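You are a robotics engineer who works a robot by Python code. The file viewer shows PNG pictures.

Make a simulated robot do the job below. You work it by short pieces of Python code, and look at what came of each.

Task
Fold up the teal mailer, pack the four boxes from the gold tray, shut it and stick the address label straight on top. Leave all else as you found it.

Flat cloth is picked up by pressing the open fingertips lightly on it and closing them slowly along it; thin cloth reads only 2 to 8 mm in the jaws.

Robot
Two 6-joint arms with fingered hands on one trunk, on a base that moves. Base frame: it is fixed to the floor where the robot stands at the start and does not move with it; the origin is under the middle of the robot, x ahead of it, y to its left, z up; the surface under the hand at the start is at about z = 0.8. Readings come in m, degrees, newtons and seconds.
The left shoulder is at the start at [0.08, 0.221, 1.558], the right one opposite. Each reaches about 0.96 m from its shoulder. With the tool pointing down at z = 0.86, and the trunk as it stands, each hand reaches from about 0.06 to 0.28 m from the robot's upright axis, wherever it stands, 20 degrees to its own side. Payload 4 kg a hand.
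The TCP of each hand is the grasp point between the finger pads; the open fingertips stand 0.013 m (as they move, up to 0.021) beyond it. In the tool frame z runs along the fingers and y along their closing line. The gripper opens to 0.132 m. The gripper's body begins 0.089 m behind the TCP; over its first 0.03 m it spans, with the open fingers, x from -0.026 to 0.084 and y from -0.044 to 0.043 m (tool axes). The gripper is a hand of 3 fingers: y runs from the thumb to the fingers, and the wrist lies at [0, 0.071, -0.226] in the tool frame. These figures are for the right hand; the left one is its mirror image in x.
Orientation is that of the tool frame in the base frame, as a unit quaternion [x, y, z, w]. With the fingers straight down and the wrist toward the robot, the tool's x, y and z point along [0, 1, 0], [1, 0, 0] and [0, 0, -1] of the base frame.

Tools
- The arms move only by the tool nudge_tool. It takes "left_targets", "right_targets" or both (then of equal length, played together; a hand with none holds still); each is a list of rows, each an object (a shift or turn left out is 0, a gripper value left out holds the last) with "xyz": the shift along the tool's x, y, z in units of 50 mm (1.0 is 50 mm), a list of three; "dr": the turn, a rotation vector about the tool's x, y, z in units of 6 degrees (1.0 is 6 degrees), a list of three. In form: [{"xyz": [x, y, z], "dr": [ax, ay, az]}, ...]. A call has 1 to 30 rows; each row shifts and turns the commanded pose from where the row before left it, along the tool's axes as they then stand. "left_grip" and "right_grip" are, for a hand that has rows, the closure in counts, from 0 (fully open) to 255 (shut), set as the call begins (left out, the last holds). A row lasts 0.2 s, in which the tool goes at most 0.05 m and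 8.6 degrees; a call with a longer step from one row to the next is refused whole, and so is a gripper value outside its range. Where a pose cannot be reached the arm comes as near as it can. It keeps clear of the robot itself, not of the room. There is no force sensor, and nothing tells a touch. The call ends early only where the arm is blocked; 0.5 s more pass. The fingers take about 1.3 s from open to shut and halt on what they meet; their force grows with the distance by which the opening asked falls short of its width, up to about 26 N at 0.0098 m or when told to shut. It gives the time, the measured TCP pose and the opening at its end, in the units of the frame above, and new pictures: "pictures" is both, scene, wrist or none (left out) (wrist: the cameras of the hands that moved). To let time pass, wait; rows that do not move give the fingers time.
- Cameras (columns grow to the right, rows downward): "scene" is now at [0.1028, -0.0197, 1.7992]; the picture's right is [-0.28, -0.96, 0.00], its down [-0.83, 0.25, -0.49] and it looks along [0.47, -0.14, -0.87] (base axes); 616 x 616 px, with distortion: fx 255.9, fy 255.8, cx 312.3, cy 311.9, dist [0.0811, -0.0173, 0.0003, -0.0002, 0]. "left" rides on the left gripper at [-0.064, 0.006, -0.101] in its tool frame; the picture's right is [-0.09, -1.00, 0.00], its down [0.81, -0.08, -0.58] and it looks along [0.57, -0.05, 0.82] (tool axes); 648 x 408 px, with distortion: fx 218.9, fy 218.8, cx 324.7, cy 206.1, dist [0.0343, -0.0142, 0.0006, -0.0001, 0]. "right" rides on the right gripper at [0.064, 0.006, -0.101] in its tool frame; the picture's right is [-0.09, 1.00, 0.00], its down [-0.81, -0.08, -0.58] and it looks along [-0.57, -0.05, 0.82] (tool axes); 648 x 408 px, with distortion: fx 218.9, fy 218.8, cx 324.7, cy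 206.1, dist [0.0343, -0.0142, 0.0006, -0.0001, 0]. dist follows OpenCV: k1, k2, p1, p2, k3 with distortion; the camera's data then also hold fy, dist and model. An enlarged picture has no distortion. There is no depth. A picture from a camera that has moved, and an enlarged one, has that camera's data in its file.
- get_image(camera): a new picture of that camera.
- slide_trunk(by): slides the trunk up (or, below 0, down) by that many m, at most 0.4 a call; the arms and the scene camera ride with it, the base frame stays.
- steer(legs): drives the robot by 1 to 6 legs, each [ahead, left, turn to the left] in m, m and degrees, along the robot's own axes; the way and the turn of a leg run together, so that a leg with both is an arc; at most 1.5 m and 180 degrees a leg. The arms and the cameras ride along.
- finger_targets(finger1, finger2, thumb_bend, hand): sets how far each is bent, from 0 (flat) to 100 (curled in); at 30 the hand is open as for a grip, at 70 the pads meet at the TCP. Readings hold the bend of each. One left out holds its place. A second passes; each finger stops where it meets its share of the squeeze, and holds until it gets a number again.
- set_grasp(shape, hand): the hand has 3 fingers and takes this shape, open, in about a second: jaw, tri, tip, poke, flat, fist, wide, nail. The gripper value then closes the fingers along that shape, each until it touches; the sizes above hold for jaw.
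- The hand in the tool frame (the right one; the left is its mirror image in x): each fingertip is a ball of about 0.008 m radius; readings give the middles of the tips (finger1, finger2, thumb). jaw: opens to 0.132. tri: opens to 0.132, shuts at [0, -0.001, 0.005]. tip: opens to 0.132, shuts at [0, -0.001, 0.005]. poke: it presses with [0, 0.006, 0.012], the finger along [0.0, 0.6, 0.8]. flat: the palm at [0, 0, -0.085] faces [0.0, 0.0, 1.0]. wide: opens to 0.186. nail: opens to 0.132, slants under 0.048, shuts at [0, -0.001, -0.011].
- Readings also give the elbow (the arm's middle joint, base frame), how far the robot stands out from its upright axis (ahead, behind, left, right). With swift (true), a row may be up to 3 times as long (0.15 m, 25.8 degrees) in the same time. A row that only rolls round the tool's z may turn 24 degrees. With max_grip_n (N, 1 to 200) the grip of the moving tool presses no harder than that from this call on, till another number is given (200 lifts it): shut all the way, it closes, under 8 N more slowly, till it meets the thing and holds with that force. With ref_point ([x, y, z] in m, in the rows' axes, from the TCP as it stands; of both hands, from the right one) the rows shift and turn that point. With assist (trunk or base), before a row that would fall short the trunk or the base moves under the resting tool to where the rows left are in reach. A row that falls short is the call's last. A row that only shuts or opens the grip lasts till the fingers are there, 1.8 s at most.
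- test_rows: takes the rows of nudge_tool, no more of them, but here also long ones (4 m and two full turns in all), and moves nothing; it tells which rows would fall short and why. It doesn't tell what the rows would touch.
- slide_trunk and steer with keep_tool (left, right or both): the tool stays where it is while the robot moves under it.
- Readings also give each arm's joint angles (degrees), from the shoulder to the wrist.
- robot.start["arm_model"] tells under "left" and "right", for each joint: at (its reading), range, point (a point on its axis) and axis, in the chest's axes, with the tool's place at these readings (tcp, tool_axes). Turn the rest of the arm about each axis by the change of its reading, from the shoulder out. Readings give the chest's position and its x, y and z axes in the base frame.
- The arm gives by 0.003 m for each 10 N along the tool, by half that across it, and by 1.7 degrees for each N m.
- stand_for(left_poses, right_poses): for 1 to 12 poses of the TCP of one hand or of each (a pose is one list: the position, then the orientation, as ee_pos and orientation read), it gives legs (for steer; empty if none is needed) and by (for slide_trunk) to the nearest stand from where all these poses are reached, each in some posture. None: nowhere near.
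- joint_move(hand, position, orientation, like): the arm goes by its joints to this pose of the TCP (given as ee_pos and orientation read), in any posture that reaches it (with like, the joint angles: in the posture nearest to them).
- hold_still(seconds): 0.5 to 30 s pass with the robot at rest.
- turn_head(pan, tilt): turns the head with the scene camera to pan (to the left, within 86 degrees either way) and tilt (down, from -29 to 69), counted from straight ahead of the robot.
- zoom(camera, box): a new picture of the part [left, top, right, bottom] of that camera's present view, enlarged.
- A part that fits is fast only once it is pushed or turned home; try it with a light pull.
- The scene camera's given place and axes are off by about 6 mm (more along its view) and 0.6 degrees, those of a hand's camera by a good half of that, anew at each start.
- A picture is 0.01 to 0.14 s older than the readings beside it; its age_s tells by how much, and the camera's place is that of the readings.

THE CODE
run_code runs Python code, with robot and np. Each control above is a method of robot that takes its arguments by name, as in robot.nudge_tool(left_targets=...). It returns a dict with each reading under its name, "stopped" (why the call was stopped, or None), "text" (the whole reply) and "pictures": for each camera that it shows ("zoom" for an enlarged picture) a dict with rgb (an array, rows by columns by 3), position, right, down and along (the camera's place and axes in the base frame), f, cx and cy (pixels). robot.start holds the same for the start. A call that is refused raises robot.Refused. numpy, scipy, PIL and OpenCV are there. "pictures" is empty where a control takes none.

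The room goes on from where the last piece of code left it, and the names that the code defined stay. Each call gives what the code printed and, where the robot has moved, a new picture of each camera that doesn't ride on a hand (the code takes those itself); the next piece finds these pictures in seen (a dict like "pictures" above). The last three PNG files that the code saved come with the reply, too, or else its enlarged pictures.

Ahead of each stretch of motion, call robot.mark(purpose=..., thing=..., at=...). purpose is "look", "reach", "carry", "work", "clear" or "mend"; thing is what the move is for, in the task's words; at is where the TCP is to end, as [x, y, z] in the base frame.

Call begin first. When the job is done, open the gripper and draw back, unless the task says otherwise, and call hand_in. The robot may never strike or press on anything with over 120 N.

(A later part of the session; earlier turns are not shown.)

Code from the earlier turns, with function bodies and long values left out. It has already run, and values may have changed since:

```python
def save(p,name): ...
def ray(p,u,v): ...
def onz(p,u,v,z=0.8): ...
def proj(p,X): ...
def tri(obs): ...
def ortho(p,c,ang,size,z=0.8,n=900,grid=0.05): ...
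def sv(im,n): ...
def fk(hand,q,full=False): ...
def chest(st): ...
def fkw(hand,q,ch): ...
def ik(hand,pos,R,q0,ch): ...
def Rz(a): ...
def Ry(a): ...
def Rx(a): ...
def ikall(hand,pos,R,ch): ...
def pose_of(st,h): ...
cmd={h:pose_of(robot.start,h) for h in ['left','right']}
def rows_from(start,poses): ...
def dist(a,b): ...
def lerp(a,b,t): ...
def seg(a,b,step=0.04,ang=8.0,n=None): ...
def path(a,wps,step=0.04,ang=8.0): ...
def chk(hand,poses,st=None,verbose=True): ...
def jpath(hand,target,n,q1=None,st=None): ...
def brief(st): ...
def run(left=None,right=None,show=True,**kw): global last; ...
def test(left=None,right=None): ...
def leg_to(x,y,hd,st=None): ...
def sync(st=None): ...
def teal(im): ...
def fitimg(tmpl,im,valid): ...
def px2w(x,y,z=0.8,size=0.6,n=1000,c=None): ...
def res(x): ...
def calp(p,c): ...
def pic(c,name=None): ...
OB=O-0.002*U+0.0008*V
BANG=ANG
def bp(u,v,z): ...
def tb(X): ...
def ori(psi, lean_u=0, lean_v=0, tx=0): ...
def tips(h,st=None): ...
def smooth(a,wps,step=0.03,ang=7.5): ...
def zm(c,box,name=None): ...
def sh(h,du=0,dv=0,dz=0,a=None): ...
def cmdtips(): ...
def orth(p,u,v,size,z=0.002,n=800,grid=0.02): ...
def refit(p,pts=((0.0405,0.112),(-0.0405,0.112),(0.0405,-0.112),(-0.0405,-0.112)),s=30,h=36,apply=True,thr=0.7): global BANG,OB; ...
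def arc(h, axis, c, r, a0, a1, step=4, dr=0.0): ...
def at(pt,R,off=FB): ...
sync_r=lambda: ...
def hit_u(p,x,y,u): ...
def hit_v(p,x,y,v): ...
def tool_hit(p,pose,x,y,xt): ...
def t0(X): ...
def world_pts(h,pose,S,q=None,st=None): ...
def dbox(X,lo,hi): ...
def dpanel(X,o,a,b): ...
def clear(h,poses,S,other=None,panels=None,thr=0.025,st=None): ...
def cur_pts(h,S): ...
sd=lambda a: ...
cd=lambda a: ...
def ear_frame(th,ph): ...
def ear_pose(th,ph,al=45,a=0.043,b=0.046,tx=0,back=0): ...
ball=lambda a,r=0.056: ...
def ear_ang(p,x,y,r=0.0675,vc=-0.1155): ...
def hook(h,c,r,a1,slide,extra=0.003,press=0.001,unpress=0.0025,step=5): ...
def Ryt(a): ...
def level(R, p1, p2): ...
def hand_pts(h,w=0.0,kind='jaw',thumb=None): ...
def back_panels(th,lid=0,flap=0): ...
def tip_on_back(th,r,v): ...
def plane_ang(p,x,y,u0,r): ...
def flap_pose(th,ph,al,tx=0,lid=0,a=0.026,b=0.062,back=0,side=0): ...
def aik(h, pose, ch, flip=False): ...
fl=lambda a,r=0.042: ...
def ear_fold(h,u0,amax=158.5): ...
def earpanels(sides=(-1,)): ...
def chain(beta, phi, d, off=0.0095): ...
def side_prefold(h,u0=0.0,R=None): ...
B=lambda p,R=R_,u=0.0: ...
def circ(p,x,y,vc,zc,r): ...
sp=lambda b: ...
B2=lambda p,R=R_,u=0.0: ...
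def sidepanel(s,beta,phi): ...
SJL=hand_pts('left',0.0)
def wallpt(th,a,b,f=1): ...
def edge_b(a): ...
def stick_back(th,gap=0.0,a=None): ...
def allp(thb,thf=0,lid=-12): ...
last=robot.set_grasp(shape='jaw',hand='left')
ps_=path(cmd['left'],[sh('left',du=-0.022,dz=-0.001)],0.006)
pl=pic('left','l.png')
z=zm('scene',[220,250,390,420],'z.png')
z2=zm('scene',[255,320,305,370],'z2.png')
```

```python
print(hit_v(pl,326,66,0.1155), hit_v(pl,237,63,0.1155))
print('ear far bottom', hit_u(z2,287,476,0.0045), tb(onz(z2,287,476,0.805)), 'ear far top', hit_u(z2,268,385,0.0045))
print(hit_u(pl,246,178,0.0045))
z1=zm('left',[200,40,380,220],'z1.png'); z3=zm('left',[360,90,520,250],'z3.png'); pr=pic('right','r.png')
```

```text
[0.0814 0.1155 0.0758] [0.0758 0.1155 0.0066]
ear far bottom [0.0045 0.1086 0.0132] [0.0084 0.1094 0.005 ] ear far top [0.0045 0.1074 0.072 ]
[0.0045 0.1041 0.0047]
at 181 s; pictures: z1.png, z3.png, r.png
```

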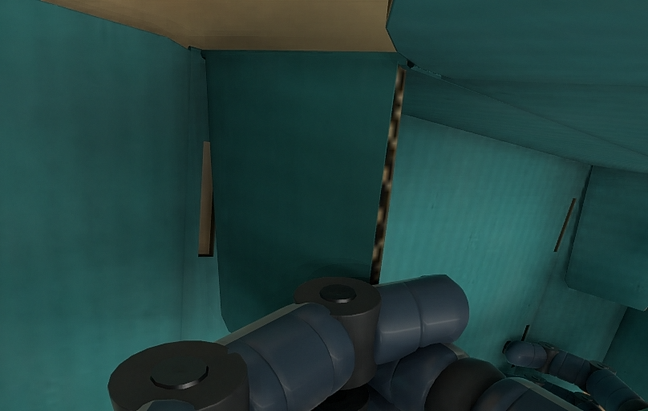

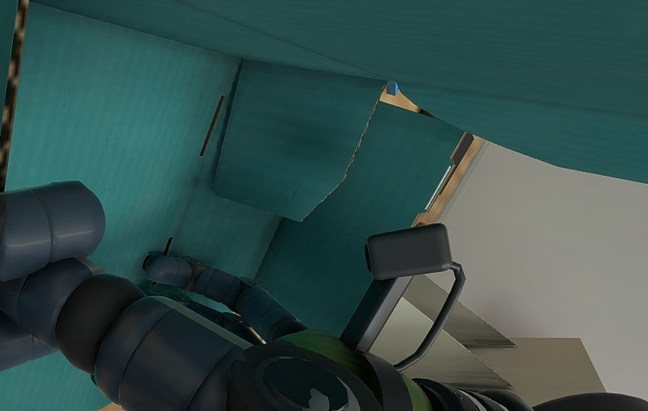

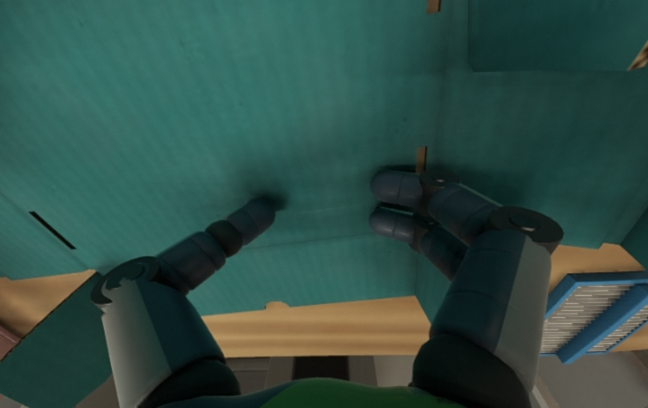

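```python
P,R=pose_of(last,'left')
for nm,(x,y,xt) in {'distal cap':(295,171,-0.0215),'mid cap':(224,205,-0.0225),'tip':(343,176,-0.012)}.items():
    t=tool_hit(pl,(P,R),x,y,xt); print(nm,t.round(4),tb(P+R@t).round(4))
print(tb(P)); print(SJL[:27].round(4))
print([ (hit_v(pl,312,165,v)).round(4) for v in (0.108,0.111,0.114)])
```

```text
distal cap [-0.0215  0.0137 -0.013 ] [0.0423 0.1265 0.0813]
mid cap [-0.0225  0.0317 -0.0406] [0.0366 0.1582 0.0886]
tip [-0.012  -0.0086  0.0043] [0.0388 0.0971 0.0845]
[0.0252 0.1036 0.0815]
[[-0.012   0.008   0.005   0.008 ]
 [-0.012   0.016  -0.003   0.0088]
 [-0.012   0.024  -0.011   0.0095]
 [-0.012   0.024  -0.011   0.0095]
 [-0.012   0.032  -0.0255  0.0107]
 [-0.012   0.04   -0.04    0.012 ]
 [-0.012   0.04   -0.04    0.012 ]
 [-0.012   0.0335 -0.0675  0.0125]
 [-0.012   0.027  -0.095   0.013 ]
 [ 0.012   0.008   0.005   0.008 ]
 [ 0.012   0.016  -0.003   0.0088]
 [ 0.012   0.024  -0.011   0.0095]
 [ 0.012   0.024  -0.011   0.0095]
 [ 0.012   0.032  -0.0255  0.0107]
 [ 0.012   0.04   -0.04    0.012 ]
 [ 0.012   0.04   -0.04    0.012 ]
 [ 0.012   0.0335 -0.0675  0.0125]
 [ 0.012   0.027  -0.095   0.013 ]
 [-0.     -0.009   0.004   0.008 ]
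 [-0.     -0.0173 -0.006   0.009 ]
 [-0.     -0.0255 -0.016   0.01  ]
 [-0.     -0.0338 -0.026   0.011 ]
 [-0.     -0.042  -0.036   0.012 ]
 [-0.     -0.042  -0.036   0.012 ]
 [-0.     -0.037  -0.0507  0.0122]
 [-0.     -0.032  -0.0655  0.0125]
 [-0.     -0.027  -0.0802  0.0128]]
[array([0.0406, 0.108 , 0.0722]), array([0.0418, 0.111 , 0.0751]), array([0.043, 0.114, 0.078])]
at 181 s; pictures: none, as the robot has not moved
```

```python
tgt=sh('left',du=-0.003,dv=0.004,dz=-0.005)
robot.mark(purpose='work',thing='back wall of the teal mailer',at=list(map(float,tgt[0])))
r=run(left=path(cmd['left'],[tgt],0.003))
print(tips('left'))
pl=pic('left','l.png'); z2=zm('scene',[255,320,305,370],'z2.png')
NP=np.array([0,-0.001,-0.011])
def fpinch(th,l0,lv=14,a=0.04,b=0.045,v=-0.1155):
    p=wallpt(th,a,b,-1); return at((p[0],v,p[1]),ori(-90,l0+th,lv),NP)
SNs=hand_pts('right',0.004,'nail')
OL=cur_pts('left',SJL)
for l0 in (-75,-70,-65,-60):
    print('l0',l0)
    a0=fpinch(0,l0); pre=sh('right',du=-0.02,dz=0.06,a=a0)
    ps_=path(cmd['right'],[sh('right',dz=0.05),pre,a0])
    n0=len(ps_); ths=list(np.linspace(6,90,15)); ps_+=[fpinch(t,l0) for t in ths]
    clear('right',ps_,SNs,other=OL,panels={k:v for k,v in allp(90,0,-8).items() if 'fear' not in k})
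```

```text
left [0.6875 0.2513 0.8764] err [-4.2 -0.9  3.2] 0.2deg w 0.0003 bend [76.0, 75.0, 74.0] q [15.9, 0.3, 0.0, 88.3, 84.3, -87.9, 88.6]
right [0.5778 0.1084 0.8025] err [-3.4 -1.2  5.5] 0.7deg w 0.0503 bend [58.0, 58.0, 48.0] q [-15.0, 2.0, 0.0, 92.8, 39.4, -84.9, 103.8]
t 182.5 stopped None
[[0.0312 0.1071 0.0796]
 [0.0071 0.1033 0.0779]
 [0.019  0.1102 0.0749]]
l0 -75
right n 29 worst 0.0000 min [ -41.  -40.   83.  -19. -107.   31.] max [-13.  14. 122.  68.  11. 121.] end [ -13.   14.   83.   29. -107.  107.]
  clear (m,row,sphere): {'bench': (0.0156, 13, 35), 'lid': (0.0109, 28, 33), 'flapR': (0.0117, 28, 33), 'inner-1': (0.0032, 26, 5)} max joint step [ 4.  6.  7. 87. 17. 90.]
l0 -70
right n 28 worst 0.0010 min [ -39.  -40.   78.  -72. -109.   80.] max [-13.  17. 122.  39.   3. 172.] end [ -13.   17.   78.   30. -109.  108.]
  clear (m,row,sphere): {'bench': (0.0237, 12, 9), 'back': (0.0247, 27, 33), 'lid': (0.0036, 27, 33), 'flapR': (0.0048, 27, 33), 'inner-1': (0.0033, 25, 5)} max joint step [ 5.  6.  8. 92. 12. 92.]
l0 -65
right n 28 worst 0.0000 min [ -37.  -40.   72.  -14. -111.   85.] max [-13.  20. 123.  39.  -5. 117.] end [ -13.   20.   72.   31. -111.  110.]
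  clear (m,row,sphere): {'bench': (0.0246, 12, 9), 'back': (0.0146, 27, 33), 'lid': (-0.0084, 27, 32), 'flapR': (-0.0075, 27, 32), 'inner-1': (0.0033, 24, 5)} max joint step [ 4.  6.  9. 23. 11. 20.]
l0 -60
right n 27 worst 0.0000 min [ -35.  -39.   66.    0. -113.   86.] max [-13.  24. 124.  39. -13. 110.] end [ -13.   24.   66.   32. -113.  110.]
  clear (m,row,sphere): {'back': (0.0045, 26, 33), 'lid': (-0.0228, 26, 32), 'flapR': (-0.0229, 26, 32), 'outer-1': (0.0248, 26, 0), 'inner-1': (0.0032, 23, 5)} max joint step [ 4.  6. 10. 13. 12. 10.]
at 183 s; pictures: scene, l.png, z2.png
```

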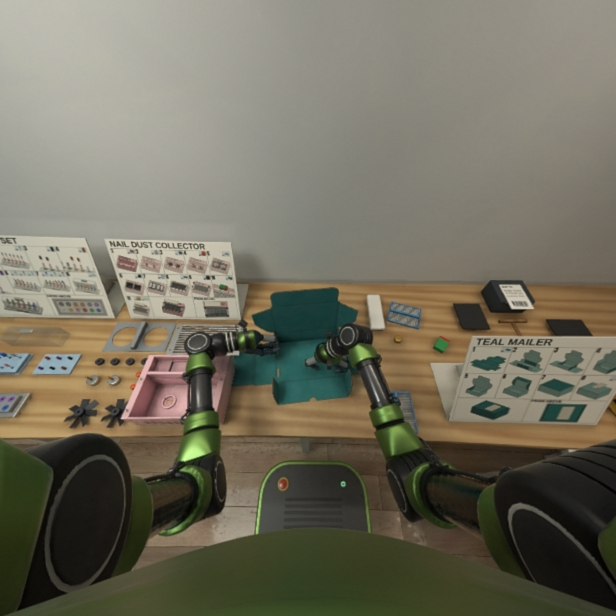

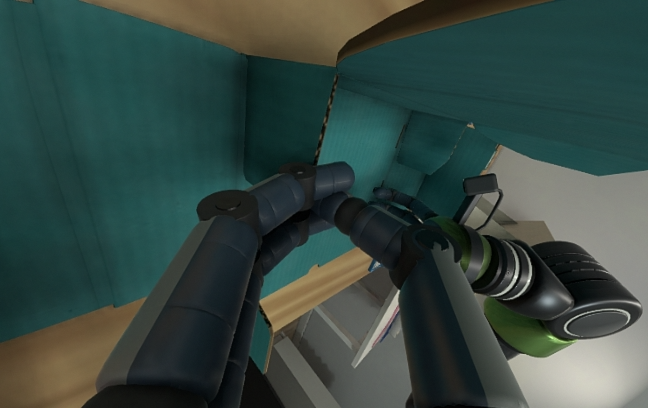

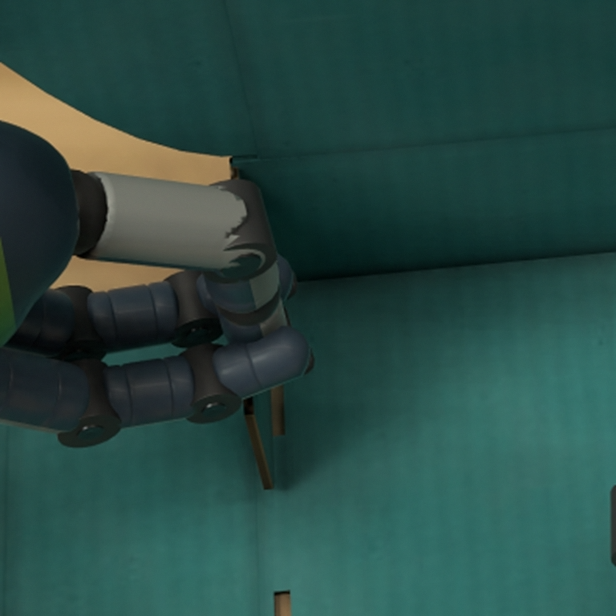

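```python
print(hit_v(pl,336,68,0.1155), hit_v(pl,247,56,0.1155), hit_u(pl,246,178,0.0045))
print('ear far bottom', hit_u(z2,268,488,0.0045), tb(onz(z2,268,488,0.805)))
def fpinch(th,l0=-54,lv=16,a=0.04,b=0.045,v=-0.1155,lmax=12):
    p=wallpt(th,a,b,-1); return at((p[0],v,p[1]),ori(-90,min(l0+th,lmax),lv),NP)
a0=fpinch(0); pre=sh('right',du=-0.02,dz=0.06,a=a0)
ps_=path(cmd['right'],[sh('right',dz=0.05),pre,a0])
n0=len(ps_); ths=list(np.linspace(6,90,15)); ps_+=[fpinch(t) for t in ths]
clear('right',ps_,SNs,other=OL,panels={k:v for k,v in allp(90,0,-8).items() if 'fear' not in k})
z1=zm('left',[200,40,380,220],'z1.png');z=zm('scene',[220,250,390,420],'z.png')
refit(z,pts=((-0.0405,0.112),(0.0405,0.112),(-0.149,0.0),(-0.0765,0.19),(0.0765,0.19)),apply=False,thr=0.5)
```

```text
[0.0749 0.1155 0.0732] [0.0734 0.1155 0.0056] [0.0045 0.1165 0.0153]
ear far bottom [0.0045 0.1149 0.0057] [0.0048 0.115  0.005 ]
right n 26 worst 0.0000 min [ -35.  -38.   86.   -1. -108.   95.] max [-14.  13. 125.  39. -22. 109.] end [ -14.   13.   86.   27. -105.  107.]
  clear (m,row,sphere): {'lid': (0.0156, 25, 33), 'flapR': (0.0172, 25, 33), 'inner-1': (0.0052, 24, 14)} max joint step [ 5.  6.  8. 12. 11.  8.]
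(-0.0405, 0.112) 0.92 -0.6 0.0
(0.0405, 0.112) 0.37 0.0 0.0
(-0.149, 0.0) 1.00 -0.6 -0.6
(-0.0765, 0.19) 0.67 -1.8 1.2
(0.0765, 0.19) 0.42 10.8 18.0
turn 0.37 shift [-0.0004  0.0008]
at 183 s; pictures: z1.png, z.png
```

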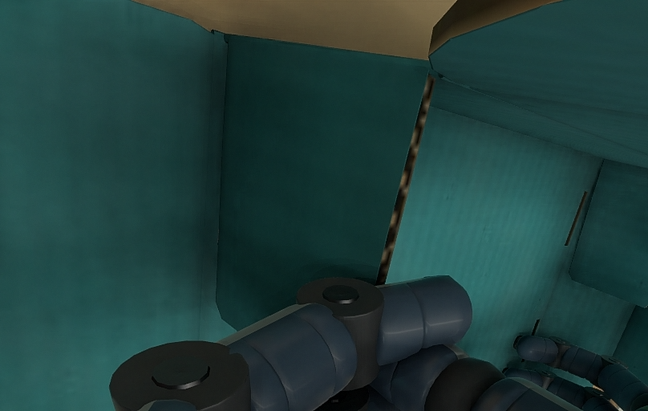

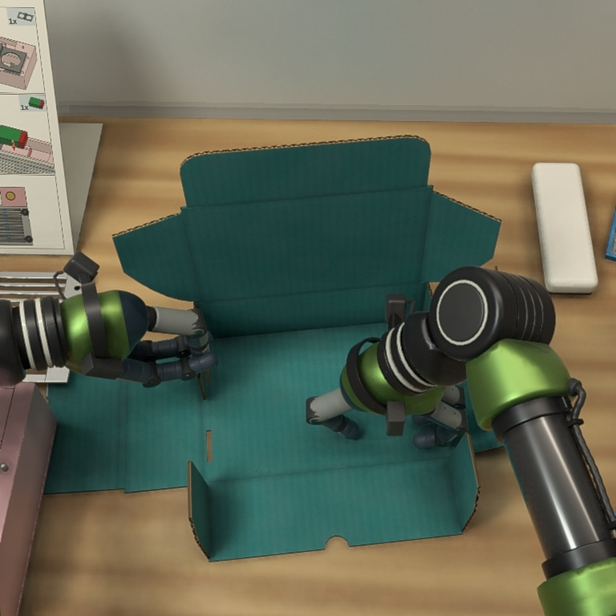

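```python
print(plane_ang(z,305,143,0.0765,0.29))
a0=fpinch(0); pre=sh('right',du=-0.012,dz=0.055,a=a0)
up=sh('right',dz=0.085,du=-0.02)
up=(up[0],lerp(cmd['right'],pre,0.3)[1])
R1=[sh('right',dz=0.0)]*1+[sh('right',dz=d) for d in (0.003,0.008,0.02)]
R2=path(R1[-1],[up,pre],0.03,7)+path(pre,[sh('right',dz=0.02,du=-0.004,a=a0)],0.018)
Sn=hand_pts('right',0.05,'nail')
clear('right',R1+R2,Sn,other=OL,panels=allp(90,0,-2))
```

```text
[(array([0.0835, 0.0009, 0.2909]), 88.6), (array([ 0.3633, -0.0137, -0.0419]), -8.5)]
right n 15 worst 0.0000 min [-34. -36.  91.   1. -86. 100.] max [-16.   3. 125.  39. -25. 108.] end [-33. -34. 116.   4. -25. 101.]
  clear (m,row,sphere): {'bench': (0.0, 0, 0), 'outer-1': (0.0177, 0, 2), 'fear-1': (0.0069, 0, 14)} max joint step [ 3.  5.  8.  8. 10.  4.]
at 183 s; pictures: none, as the robot has not moved
```

```python
L1=[sh('left',dz=-0.0025)]
robot.mark(purpose='reach',thing='front-right ear of the teal mailer',at=list(map(float,a0[0])))
r=run(left=L1,right=R1+R2)
print(tips('left')); print(tips('right'))
pr=pic('right','r.png'); pl=pic('left','l.png'); z=zm('scene',[220,270,390,440],'z.png')
```

```text
left [0.6895 0.251  0.876 ] err [-2.2 -1.2  5.3] 0.3deg w 0.0003 bend [76.0, 74.0, 71.0] q [16.0, 0.3, 0.0, 88.1, 84.3, -88.0, 88.3]
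right [0.4949 0.0647 0.8565] err [-1.6 -2.4  1.6] 0.4deg w 0.0504 bend [58.0, 58.0, 48.0] q [-31.7, -35.0, 0.0, 116.7, 6.8, -24.3, 98.7]
t 186.7 stopped None
[[0.0333 0.1068 0.0797]
 [0.01   0.1043 0.0758]
 [0.0204 0.1091 0.0737]]
[[-0.1256 -0.1513  0.0763]
 [-0.1391 -0.1512  0.0567]
 [-0.1189 -0.0864  0.057 ]]
at 187 s; pictures: scene, r.png, l.png, z.png
```

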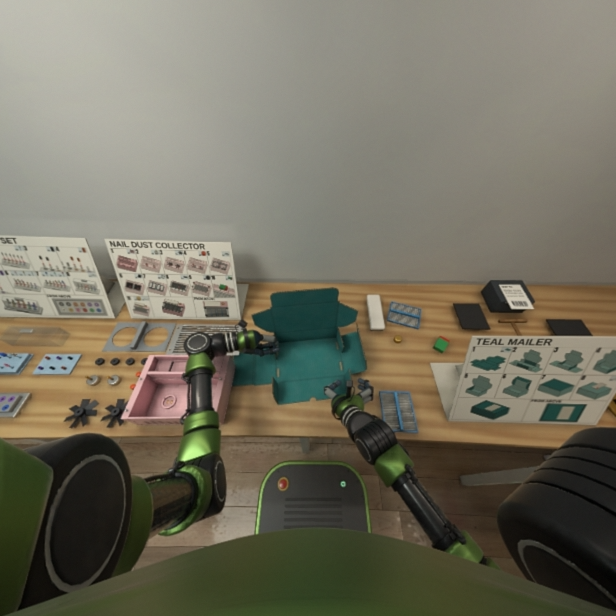

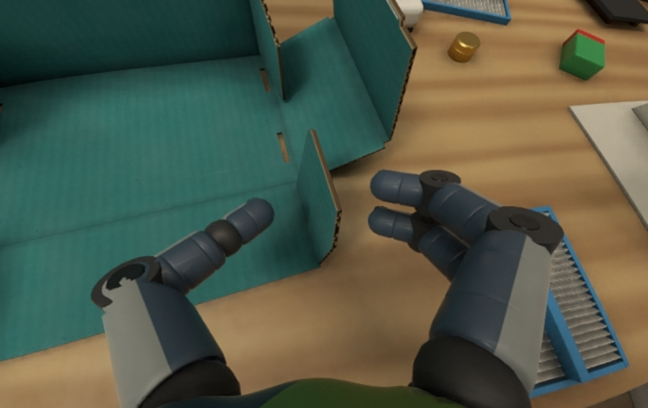

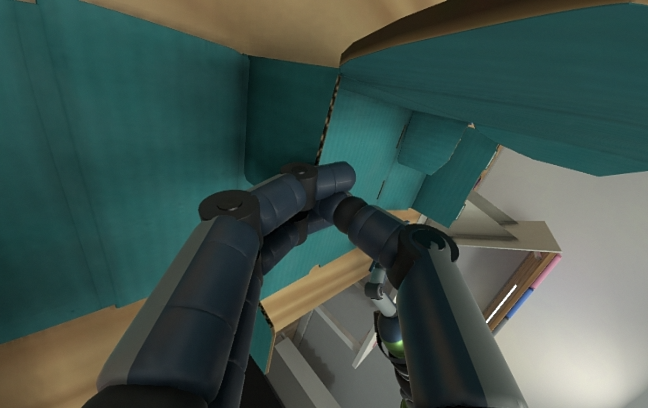

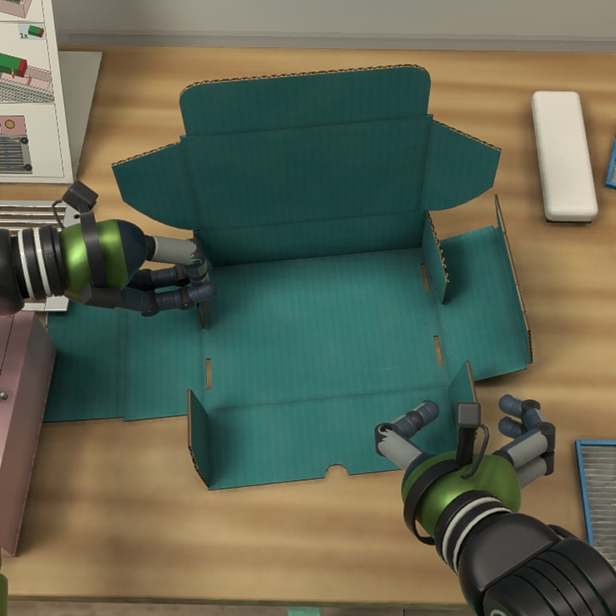

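```python
X,e=tri([(pr,313,131),(z,468,363)]); print(tb(X),e)
print(hit_u(pr,313,131,-0.0805), hit_u(pr,339,211,-0.1435), tb(onz(pr,320,265,0.802)), tb(onz(pr,297,185,0.802)))
print('slots',tb(onz(pr,282,147,0.802)),tb(onz(pr,266,81,0.802)))
refit(z,pts=((-0.0405,0.112),(0.0405,-0.112),(-0.0405,-0.112),(-0.149,0.0)),apply=False,thr=0.5)
print('side tip',tb(tri([(pr,415,47),(z,530,345)])[0]))
z1=zm('right',[240,0,460,280],'z1.png')
```

```text
[-0.0832 -0.1264  0.0692] [0.0007942481812178423, 0.000794248181217707]
[-0.0805 -0.128   0.0656] [-0.1435 -0.1186  0.1049] [-0.1509 -0.1169  0.002 ] [-0.0821 -0.1157  0.002 ]
slots [-0.0422 -0.1116  0.002 ] [ 0.0377 -0.1129  0.002 ]
(-0.0405, 0.112) 0.92 0.0 0.0
(0.0405, -0.112) 0.83 0.0 0.6
(-0.0405, -0.112) 1.00 0.0 0.0
(-0.149, 0.0) 1.00 -0.6 -0.6
turn 0.14 shift [-0.0002  0.0001]
side tip [-0.0872 -0.171   0.1118]
at 187 s; pictures: z1.png
```

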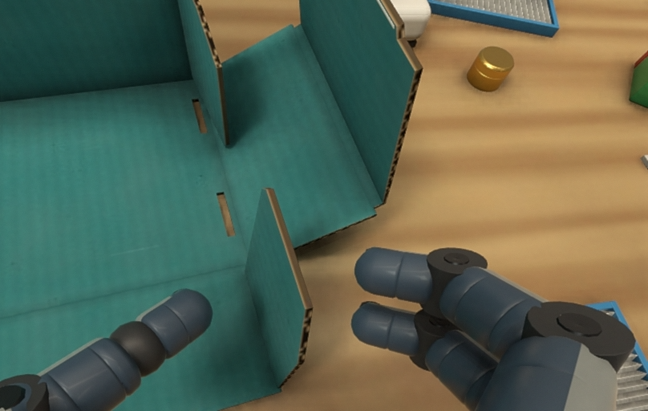

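```python
OFR=np.array([0.0016,0.0015,-0.0016])
def cor(p,o): return (p[0]+o,p[1])
a0=cor(fpinch(0),OFR)
r=run(right=path(cmd['right'],[a0],0.011),right_grip=200,max_grip_n=14,show=False)
r=run(right=[a0]*3,right_grip=255,max_grip_n=14)
print(tips('right'))
pr=pic('right','r.png'); z=zm('scene',[220,270,390,440],'z.png')
```

```text
left [0.6896 0.2511 0.876 ] err [-2.1 -1.1  5.3] 0.3deg w 0.0003 bend [76.0, 74.0, 71.0] q [16.0, 0.3, 0.0, 88.2, 84.3, -88.1, 88.4]
right [0.5019 0.066  0.8344] err [-0.  -1.6  1.1] 0.4deg w 0.0008 bend [75.0, 75.0, 58.0] q [-31.3, -33.1, 0.0, 112.2, 8.6, -21.7, 96.7]
t 189.6 stopped None
[[-0.1149 -0.1241  0.0513]
 [-0.1291 -0.1221  0.0331]
 [-0.1199 -0.1077  0.0407]]
at 190 s; pictures: scene, r.png, z.png
```

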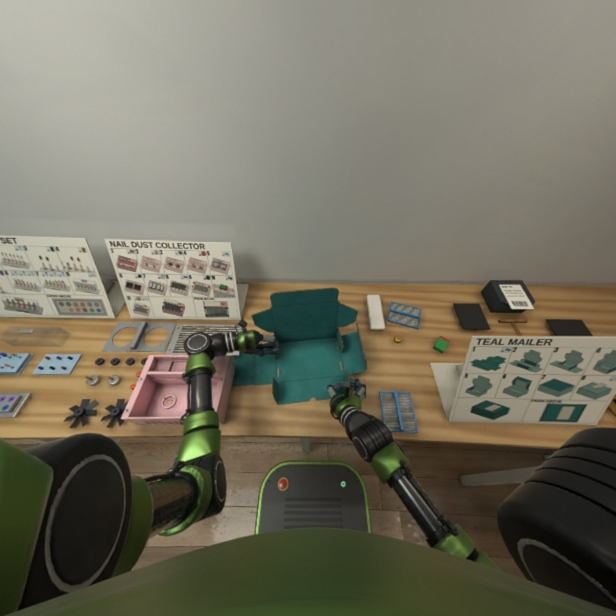

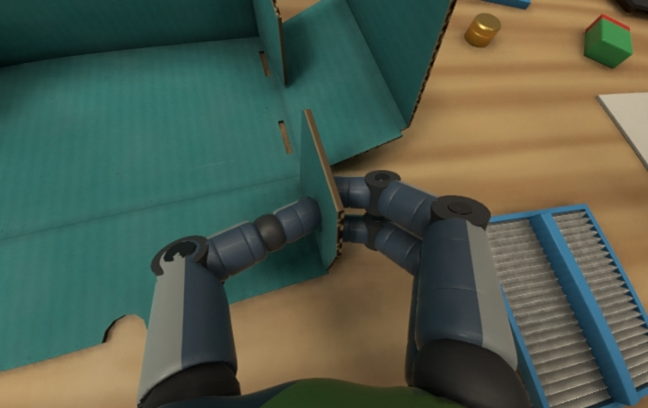

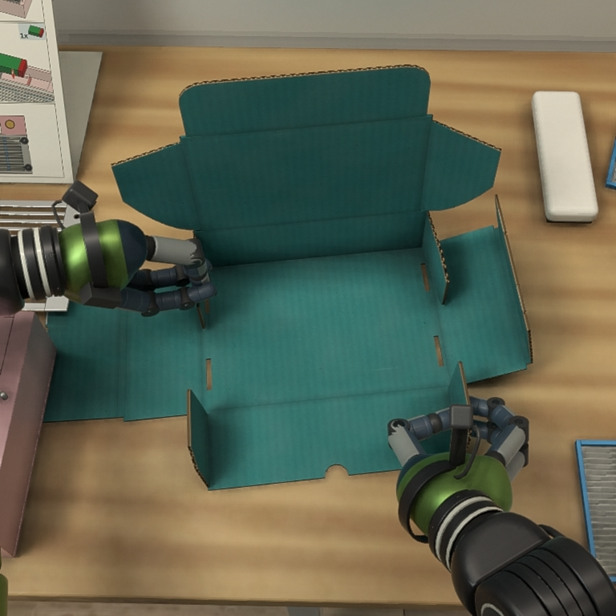

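```python
robot.mark(purpose='work',thing='front wall of the teal mailer',at=list(map(float,fpinch(90)[0])))
ps_=[cor(fpinch(t),OFR) for t in np.linspace(3,66,12)]
r=run(right=ps_)
print(tips('right'))
pr=pic('right','r.png'); pl=pic('left','l.png'); z=zm('scene',[220,270,390,440],'z.png')
```

```text
left [0.6901 0.2506 0.8725] err [-1.6 -1.6  1.8] 0.2deg w 0.0003 bend [75.0, 73.0, 70.0] q [16.0, 0.2, 0.0, 87.9, 84.3, -88.0, 88.1]
right [0.5523 0.0493 0.8483] err [-0.5 -4.4  1.6] 0.7deg w 0.0002 bend [75.0, 74.0, 59.0] q [-14.6, 8.8, 0.0, 93.3, 27.1, -108.3, 107.8]
t 192.6 stopped None
[[-0.0442 -0.1255  0.0584]
 [-0.068  -0.1276  0.0628]
 [-0.0565 -0.1115  0.0585]]
at 193 s; pictures: scene, r.png, l.png, z.png
```

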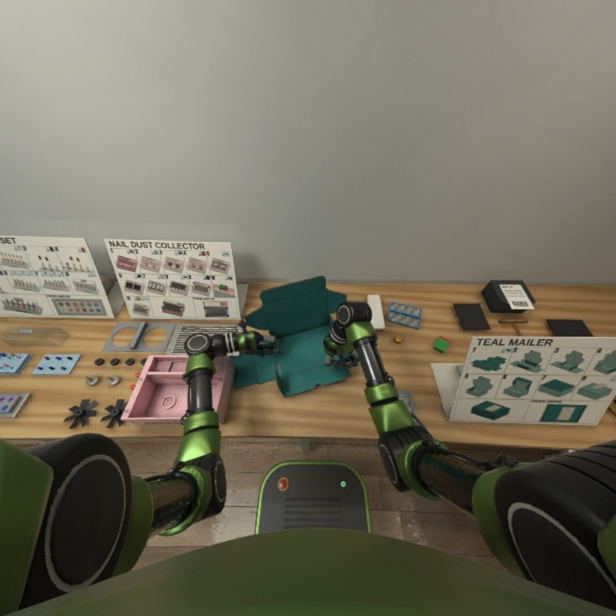

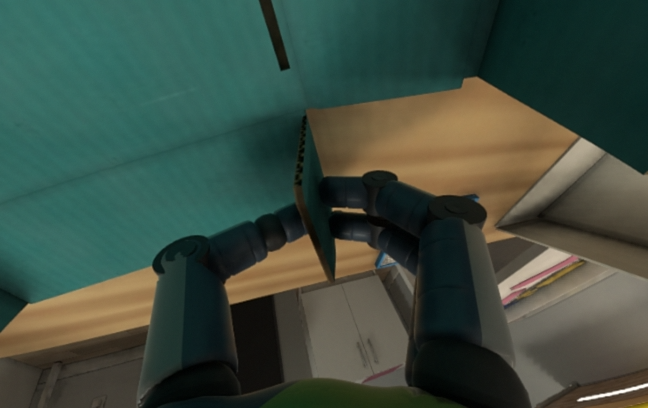

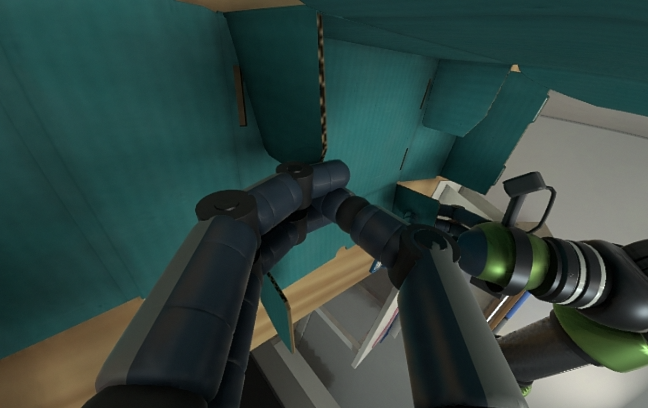

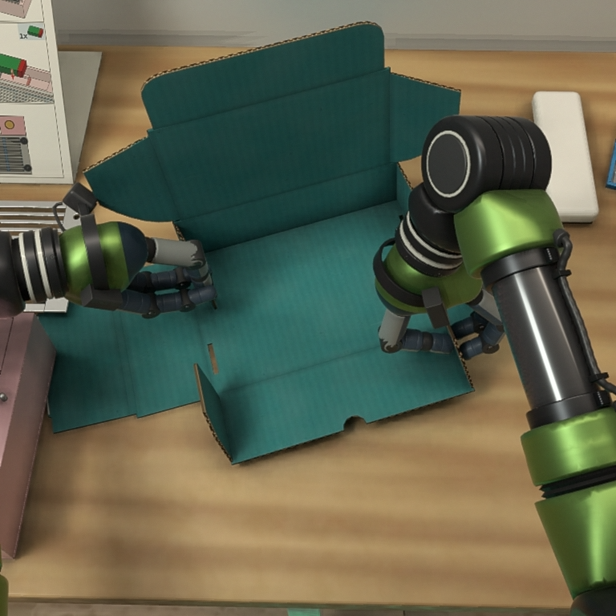

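```python
za=zm('scene',[250,320,320,390],'za.png'); zb=zm('scene',[300,330,370,400],'zb.png'); z1=zm('left',[190,0,400,210],'z1.png')
print(tips('left'))
```

```text
[[0.0343 0.1074 0.0731]
 [0.0101 0.1033 0.069 ]
 [0.0214 0.1073 0.0707]]
at 196 s; pictures: za.png, zb.png, z1.png
```

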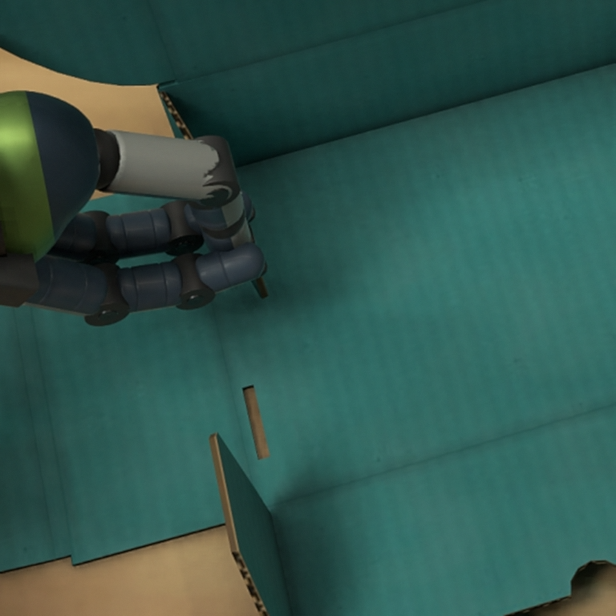

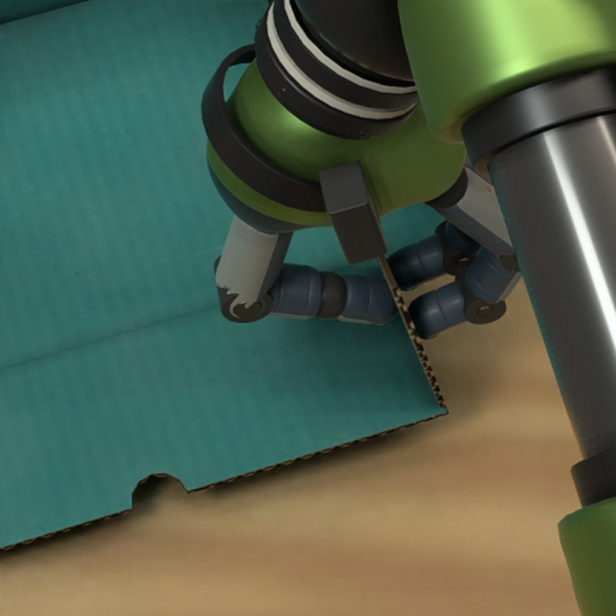

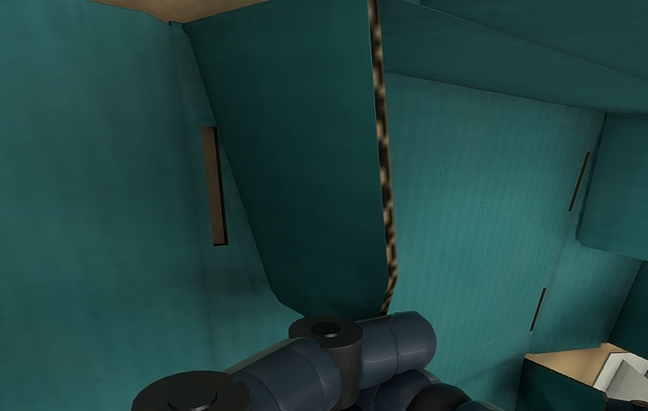

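```python
def T(*o):
    X,e=tri(list(o)); return tb(X).round(4),round(max(e),4)
print('FR slot near end',T((pr,285,69),(z1,532,331)))
print('BR corner',T((z,397,201),(z1,605,113)))
print('FR corner',T((pr,306,109),(z1,524,354)))
for nm,p,x,y in [('FL slot far',za,249,387),('FL slot near',za,263,458),('BL slot far',z1,208,127),('BL slot near',z1,221,245),('BR slot far',z1,588,152),('BR slot near',z1,570,210),('FR far',z1,544,289),('FR near',z1,532,331),('FR near r',pr,285,69),('FL corner',za,275,512)]:
    print(nm,tb(onz(p,x,y,0.802)).round(4))
print('front wall top R',T((pr,334,281),(zb,447,412)))
print('front wall top L',T((pr,28,303),(z,232,463)))
print('back top L',T((pl,320,14),(za,160,87)))
print('FL ear tip',T((pl,263,270),(za,214,435)))
```

```text
FR slot near end (array([-0.0012, -0.1151,  0.0182]), 0.0001)
BR corner (array([ 0.1271, -0.0936,  0.0173]), 0.0016)
FR corner (array([-0.0213, -0.1238,  0.0157]), 0.0)
FL slot far [-0.01    0.1097  0.002 ]
FL slot near [-0.0409  0.1049  0.002 ]
BL slot far [0.0693 0.1228 0.002 ]
BL slot near [0.0376 0.1166 0.002 ]
BR slot far [ 0.1143 -0.1294  0.002 ]
BR slot near [ 0.08  -0.137  0.002]
FR far [ 0.0243 -0.1466  0.002 ]
FR near [-0.0105 -0.1562  0.002 ]
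FR near r [-0.0052 -0.1171  0.002 ]
FL corner [-0.0637  0.1009  0.002 ]
front wall top R (array([-0.1096, -0.1232,  0.0749]), 0.0018)
front wall top L (array([-0.1319,  0.0923,  0.0149]), 0.0004)
back top L (array([0.0882, 0.135 , 0.0768]), 0.0016)
FL ear tip (array([-0.0479,  0.1192,  0.046 ]), 0.0001)
at 196 s; pictures: none, as the robot has not moved
```

```python
for zz in (0.868,0.872,0.876): print(zz,'corner',tb(onz(z1,394,275,zz)).round(4))
print('ear bottom', [tb(onz(z1,x,y,0.808)).round(4) for x,y in ((186,26),(272,290),(283,304))])
print('ear tip scene',tb(onz(za,265,296,0.812)).round(4))
z2=zm('left',[270,130,370,230],'z2.png'); z3=zm('scene',[160,310,280,430],'z3.png')
```

```text
0.868 corner [0.0483 0.1074 0.068 ]
0.872 corner [0.0493 0.1121 0.072 ]
0.876 corner [0.0504 0.1168 0.076 ]
ear bottom [array([0.0885, 0.1322, 0.008 ]), array([0.0248, 0.0997, 0.008 ]), array([0.0196, 0.0942, 0.008 ])]
ear tip scene [0.025  0.1011 0.012 ]
at 198 s; pictures: z2.png, z3.png
```

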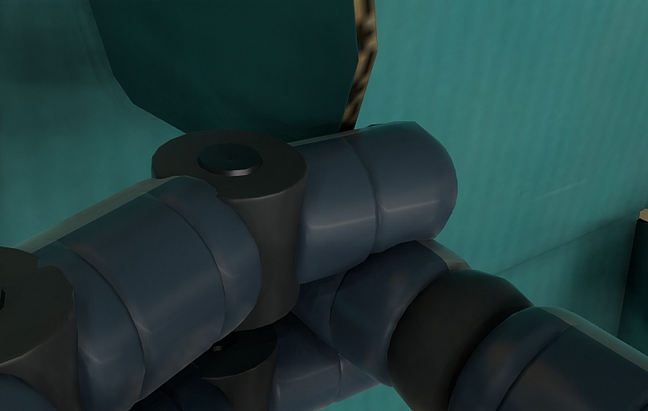

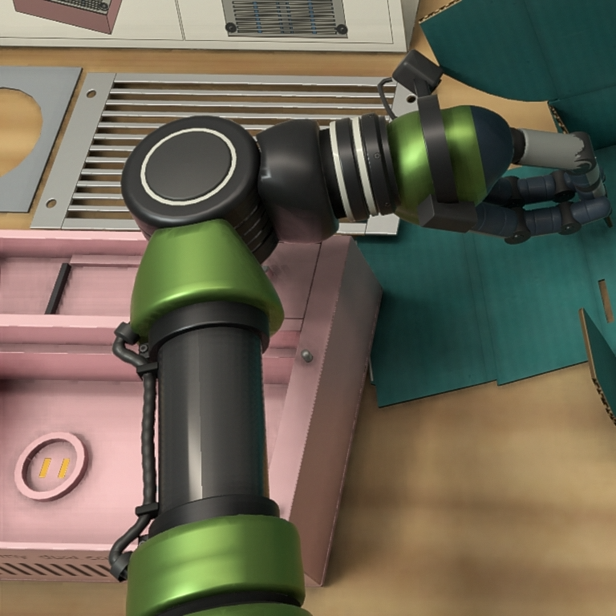

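```python
Rr=cmd['right'][1]
W=[cor(at(p,ori(-90,l,16),NP),OFR) for p,l in (((-0.080,-0.118,0.053),4),((-0.100,-0.121,0.046),-6),((-0.1055,-0.1225,0.040),-12))]
robot.mark(purpose='mend',thing='teal mailer blank',at=list(map(float,W[-1][0])))
r=run(left=[sh('left',dz=-0.0015)],right=[cmd['right']]+path(cmd['right'],W,0.009,4))
print(tips('left')); print(tips('right'))
pr=pic('right','r.png'); pl=pic('left','l.png'); z=zm('scene',[220,270,390,440],'z.png')
```

```text
left [0.6897 0.2509 0.8696] err [-2.  -1.3  0.4] 0.2deg w 0.0003 bend [76.0, 74.0, 72.0] q [15.9, 0.5, 0.0, 87.1, 84.3, -87.9, 87.7]
right [0.5098 0.0563 0.8312] err [ 0.3 -1.9  2.9] 0.8deg w 0.0003 bend [74.0, 76.0, 59.0] q [-17.3, -12.4, 0.0, 113.2, 21.8, -85.0, 99.6]
t 200.8 stopped None
[[0.0336 0.1081 0.072 ]
 [0.0096 0.1026 0.0683]
 [0.0203 0.109  0.0688]]
[[-0.0917 -0.1313  0.0446]
 [-0.116  -0.1306  0.044 ]
 [-0.1035 -0.1151  0.0409]]
at 201 s; pictures: scene, r.png, l.png, z.png
```

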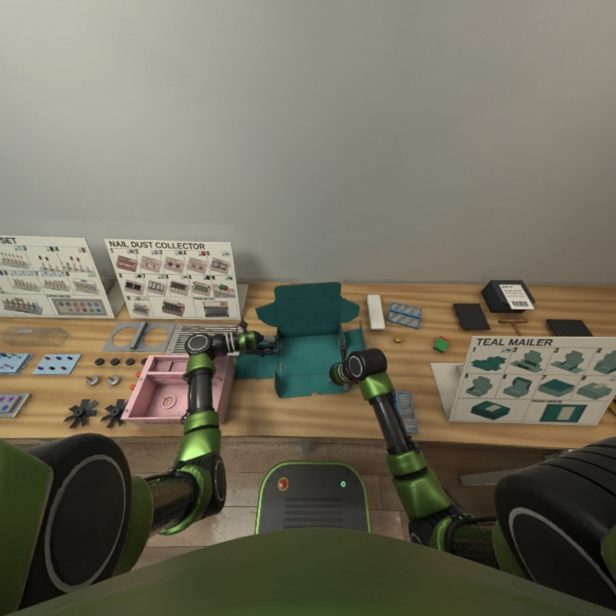

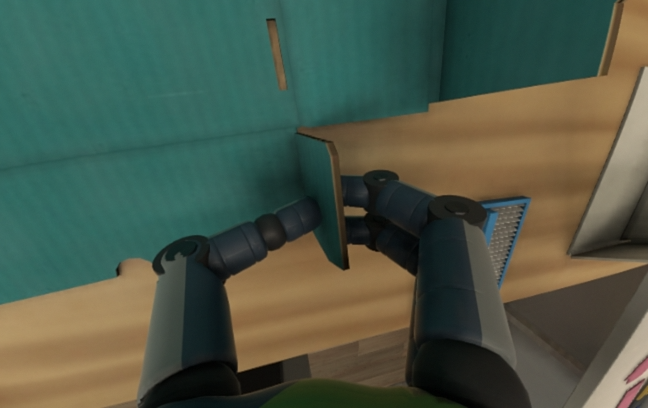

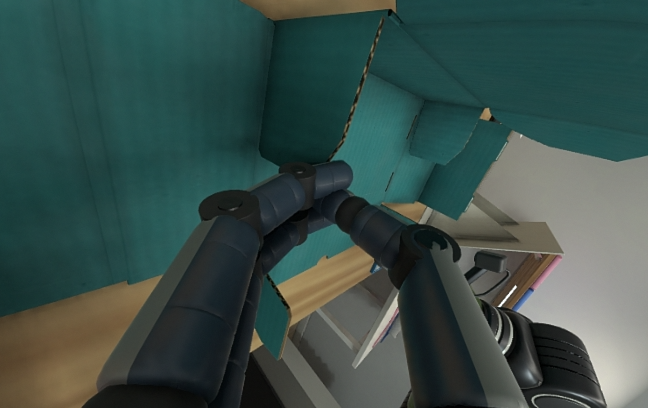

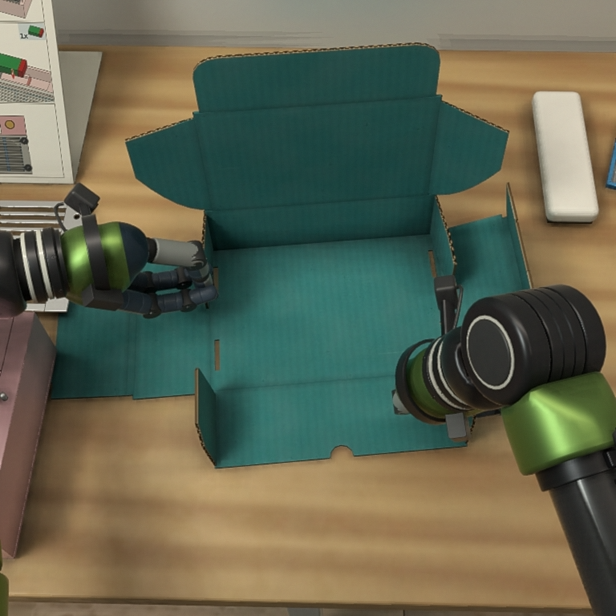

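```python
OBs,BAs=OB.copy(),BANG
OB=bp(0.018,-0.008,0)
refit(z,pts=((-0.0405,0.112),(0.0405,0.112),(0.0405,-0.112),(-0.149,0.0),(-0.0765,0.19)),apply=True,thr=0.6)
print(OB,BANG)
print('FR slot',tb(onz(pr,271,19,0.802)),tb(onz(pr,283,90,0.802)),'FR corner',tb(onz(pr,297,128,0.802)))
print(tips('left')); print(tips('right'))
print(hit_v(pl,388,11,0.1155), hit_v(pl,274,21,0.1155),tb(onz(pl,262,150,0.808)))
z1=zm('left',[240,0,440,200],'z1.png'); za=zm('scene',[255,320,305,370],'za.png'); sv(orth(z,0,0,0.6),'o.png')
```

```text
(-0.0405, 0.112) 0.91 1.2 -0.6
(0.0405, 0.112) 0.44 0.6 -1.2
(0.0405, -0.112) 0.77 0.6 -1.2
(-0.149, 0.0) 1.00 -1.2 1.2
(-0.0765, 0.19) 0.67 1.8 1.8
turn -0.46 shift [ 0.0002 -0.0001]
[0.6564 0.1388 0.8   ] -15.774491574733503
FR slot [-0.0268 -0.112   0.002 ] [-0.059  -0.1115  0.002 ] FR corner [-0.0802 -0.1158  0.002 ]
[[ 0.0144  0.1163  0.072 ]
 [-0.0095  0.1107  0.0683]
 [ 0.0012  0.1172  0.0688]]
[[-0.1089 -0.1241  0.0446]
 [-0.1333 -0.1236  0.044 ]
 [-0.1209 -0.1079  0.0409]]
[0.0784 0.1155 0.0767] [0.0751 0.1155 0.007 ] [0.0057 0.1152 0.008 ]
at 204 s; pictures: z1.png, za.png, o.png
```

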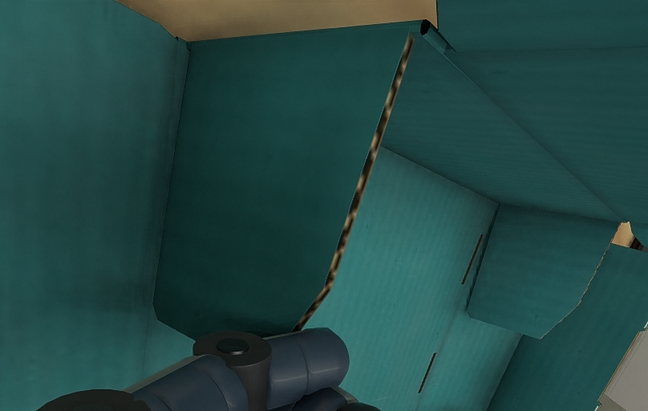

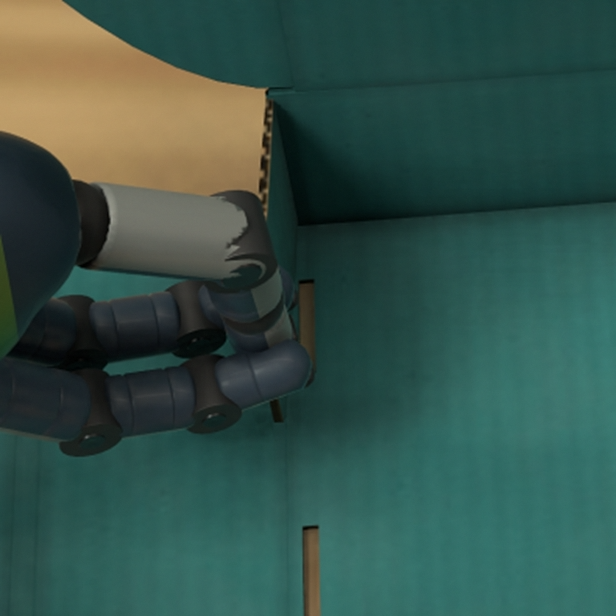

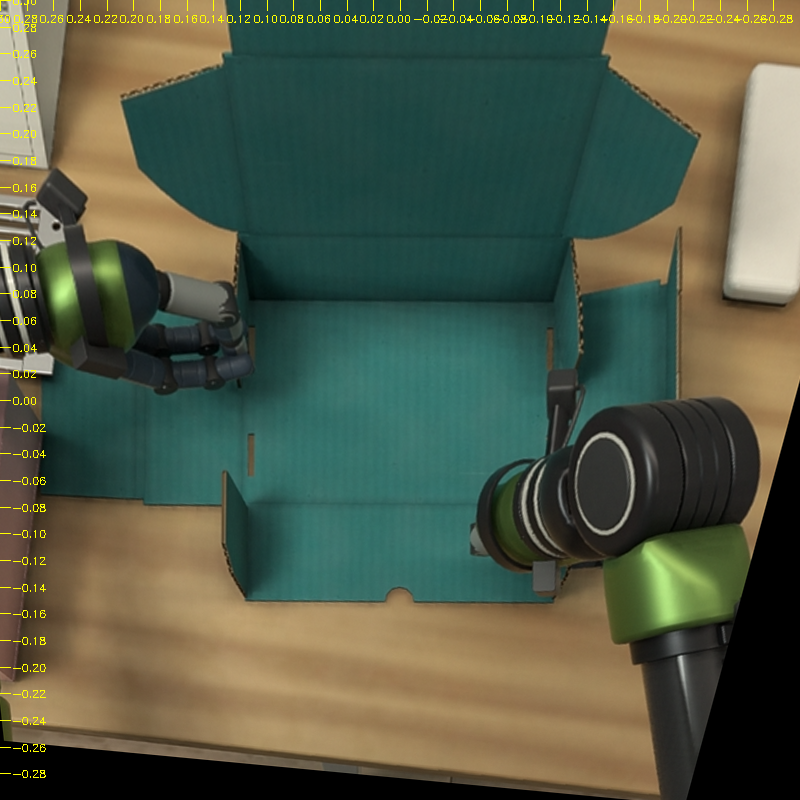

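```python
OFR=np.array([0.0005,0.002,-0.002])
def fp2(th,dr=0.0,a=0.054,b=0.020,v=-0.1165,lean=None):
    k=1-dr/np.hypot(a,b); p=wallpt(th,a*k,b*k,-1)
    l=np.interp(th,[0,90],[-30,10]) if lean is None else lean
    return cor(at((p[0]-0.002,v,p[1]),ori(-90,l,16),NP),OFR)
a1=fp2(0)
robot.mark(purpose='mend',thing='front-right ear of the teal mailer',at=list(map(float,a1[0])))
r=run(right=[cmd['right']]*2+path(cmd['right'],[a1],0.008,5),right_grip=210,show=False)
r=run(right=[a1]*3,right_grip=255,max_grip_n=24)
print(tips('right'))
pr=pic('right','r.png'); z=zm('scene',[220,270,390,440],'z.png')
ps_=[fp2(t,0.002) for t in np.linspace(0,90,16)]
clear('right',ps_,SNs,other=OL,panels={k:v for k,v in allp(90,0,-2).items() if 'fear' not in k});
```

```text
left [0.6897 0.2509 0.8698] err [-2.  -1.3  0.6] 0.2deg w 0.0003 bend [75.0, 74.0, 72.0] q [15.9, 0.4, 0.0, 87.2, 84.3, -87.9, 87.8]
right [0.5345 0.047  0.8446] err [ 0.1 -3.2  0.5] 0.5deg w 0.0007 bend [75.0, 75.0, 59.0] q [-19.2, -19.3, 0.0, 116.8, 18.8, -64.6, 94.0]
t 209.0 stopped None
[[-0.0884 -0.1261  0.0613]
 [-0.1099 -0.1246  0.0503]
 [-0.0986 -0.1106  0.0544]]
right n 16 worst 0.0000 min [-20. -19.  78.  18. -99.  95.] max [-13.  15. 115.  25. -64. 103.] end [-13.  15.  78.  25. -99. 103.]
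  clear (m,row,sphere): {'bench': (0.005, 15, 18), 'back': (0.0152, 15, 33), 'lid': (0.0023, 15, 33), 'flapR': (0.0057, 15, 33), 'outer-1': (0.0047, 15, 0), 'inner-1': (0.0063, 7, 5)} max joint step [1. 2. 4. 1. 4. 1.]
at 209 s; pictures: scene, r.png, z.png
```

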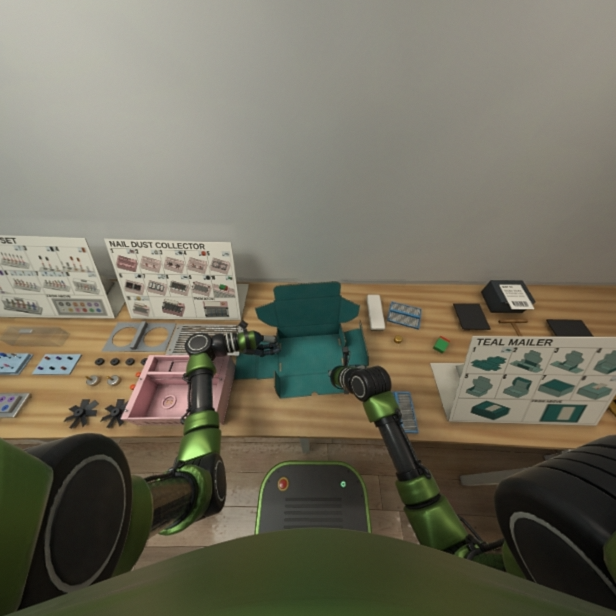

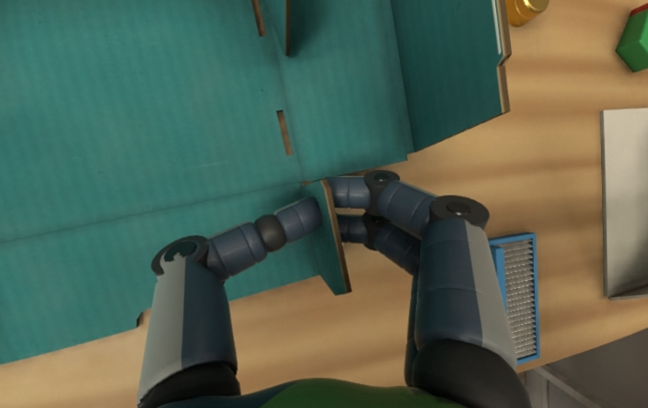

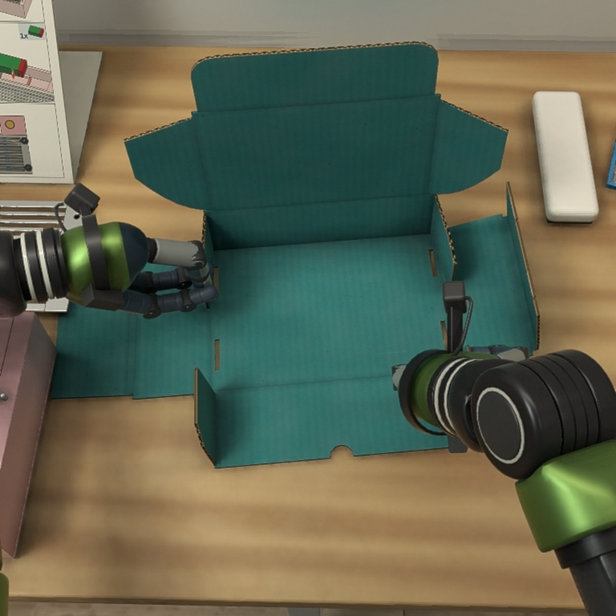

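```python
robot.mark(purpose='work',thing='front wall of the teal mailer',at=list(map(float,fp2(90)[0])))
ps_=[fp2(0,0.0015)]+[fp2(t,0.003) for t in (3,7,11,15,20)]
r=run(right=ps_)
print(tips('right'))
pr=pic('right','r.png'); pl=pic('left','l.png'); z=zm('scene',[220,270,390,440],'z.png')
print('FR slot',tb(onz(pr,271,19,0.802)))
refit(z,pts=((-0.0405,0.112),(0.0405,-0.112),(-0.0765,0.19)),apply=False,thr=0.5)
```

```text
left [0.6899 0.2505 0.8692] err [-1.8 -1.7 -0. ] 0.2deg w 0.0003 bend [75.0, 74.0, 71.0] q [15.9, 0.5, 0.0, 87.1, 84.3, -87.8, 87.7]
right [0.5502 0.0435 0.8451] err [-1.7 -1.7  1.1] 0.5deg w 0.0006 bend [76.0, 75.0, 59.0] q [-17.1, -11.7, 0.0, 113.2, 20.0, -76.9, 96.4]
t 211.2 stopped None
[[-0.0699 -0.1228  0.062 ]
 [-0.0918 -0.1241  0.0525]
 [-0.0811 -0.1097  0.0557]]
FR slot [ 0.0345 -0.1185  0.002 ]
(-0.0405, 0.112) 0.86 4.8 -4.2
(0.0405, -0.112) 0.44 -18.0 -14.4
(-0.0765, 0.19) 0.65 0.6 -4.2
turn 2.49 shift [ 0.0092 -0.0015]
at 212 s; pictures: scene, r.png, l.png, z.png
```

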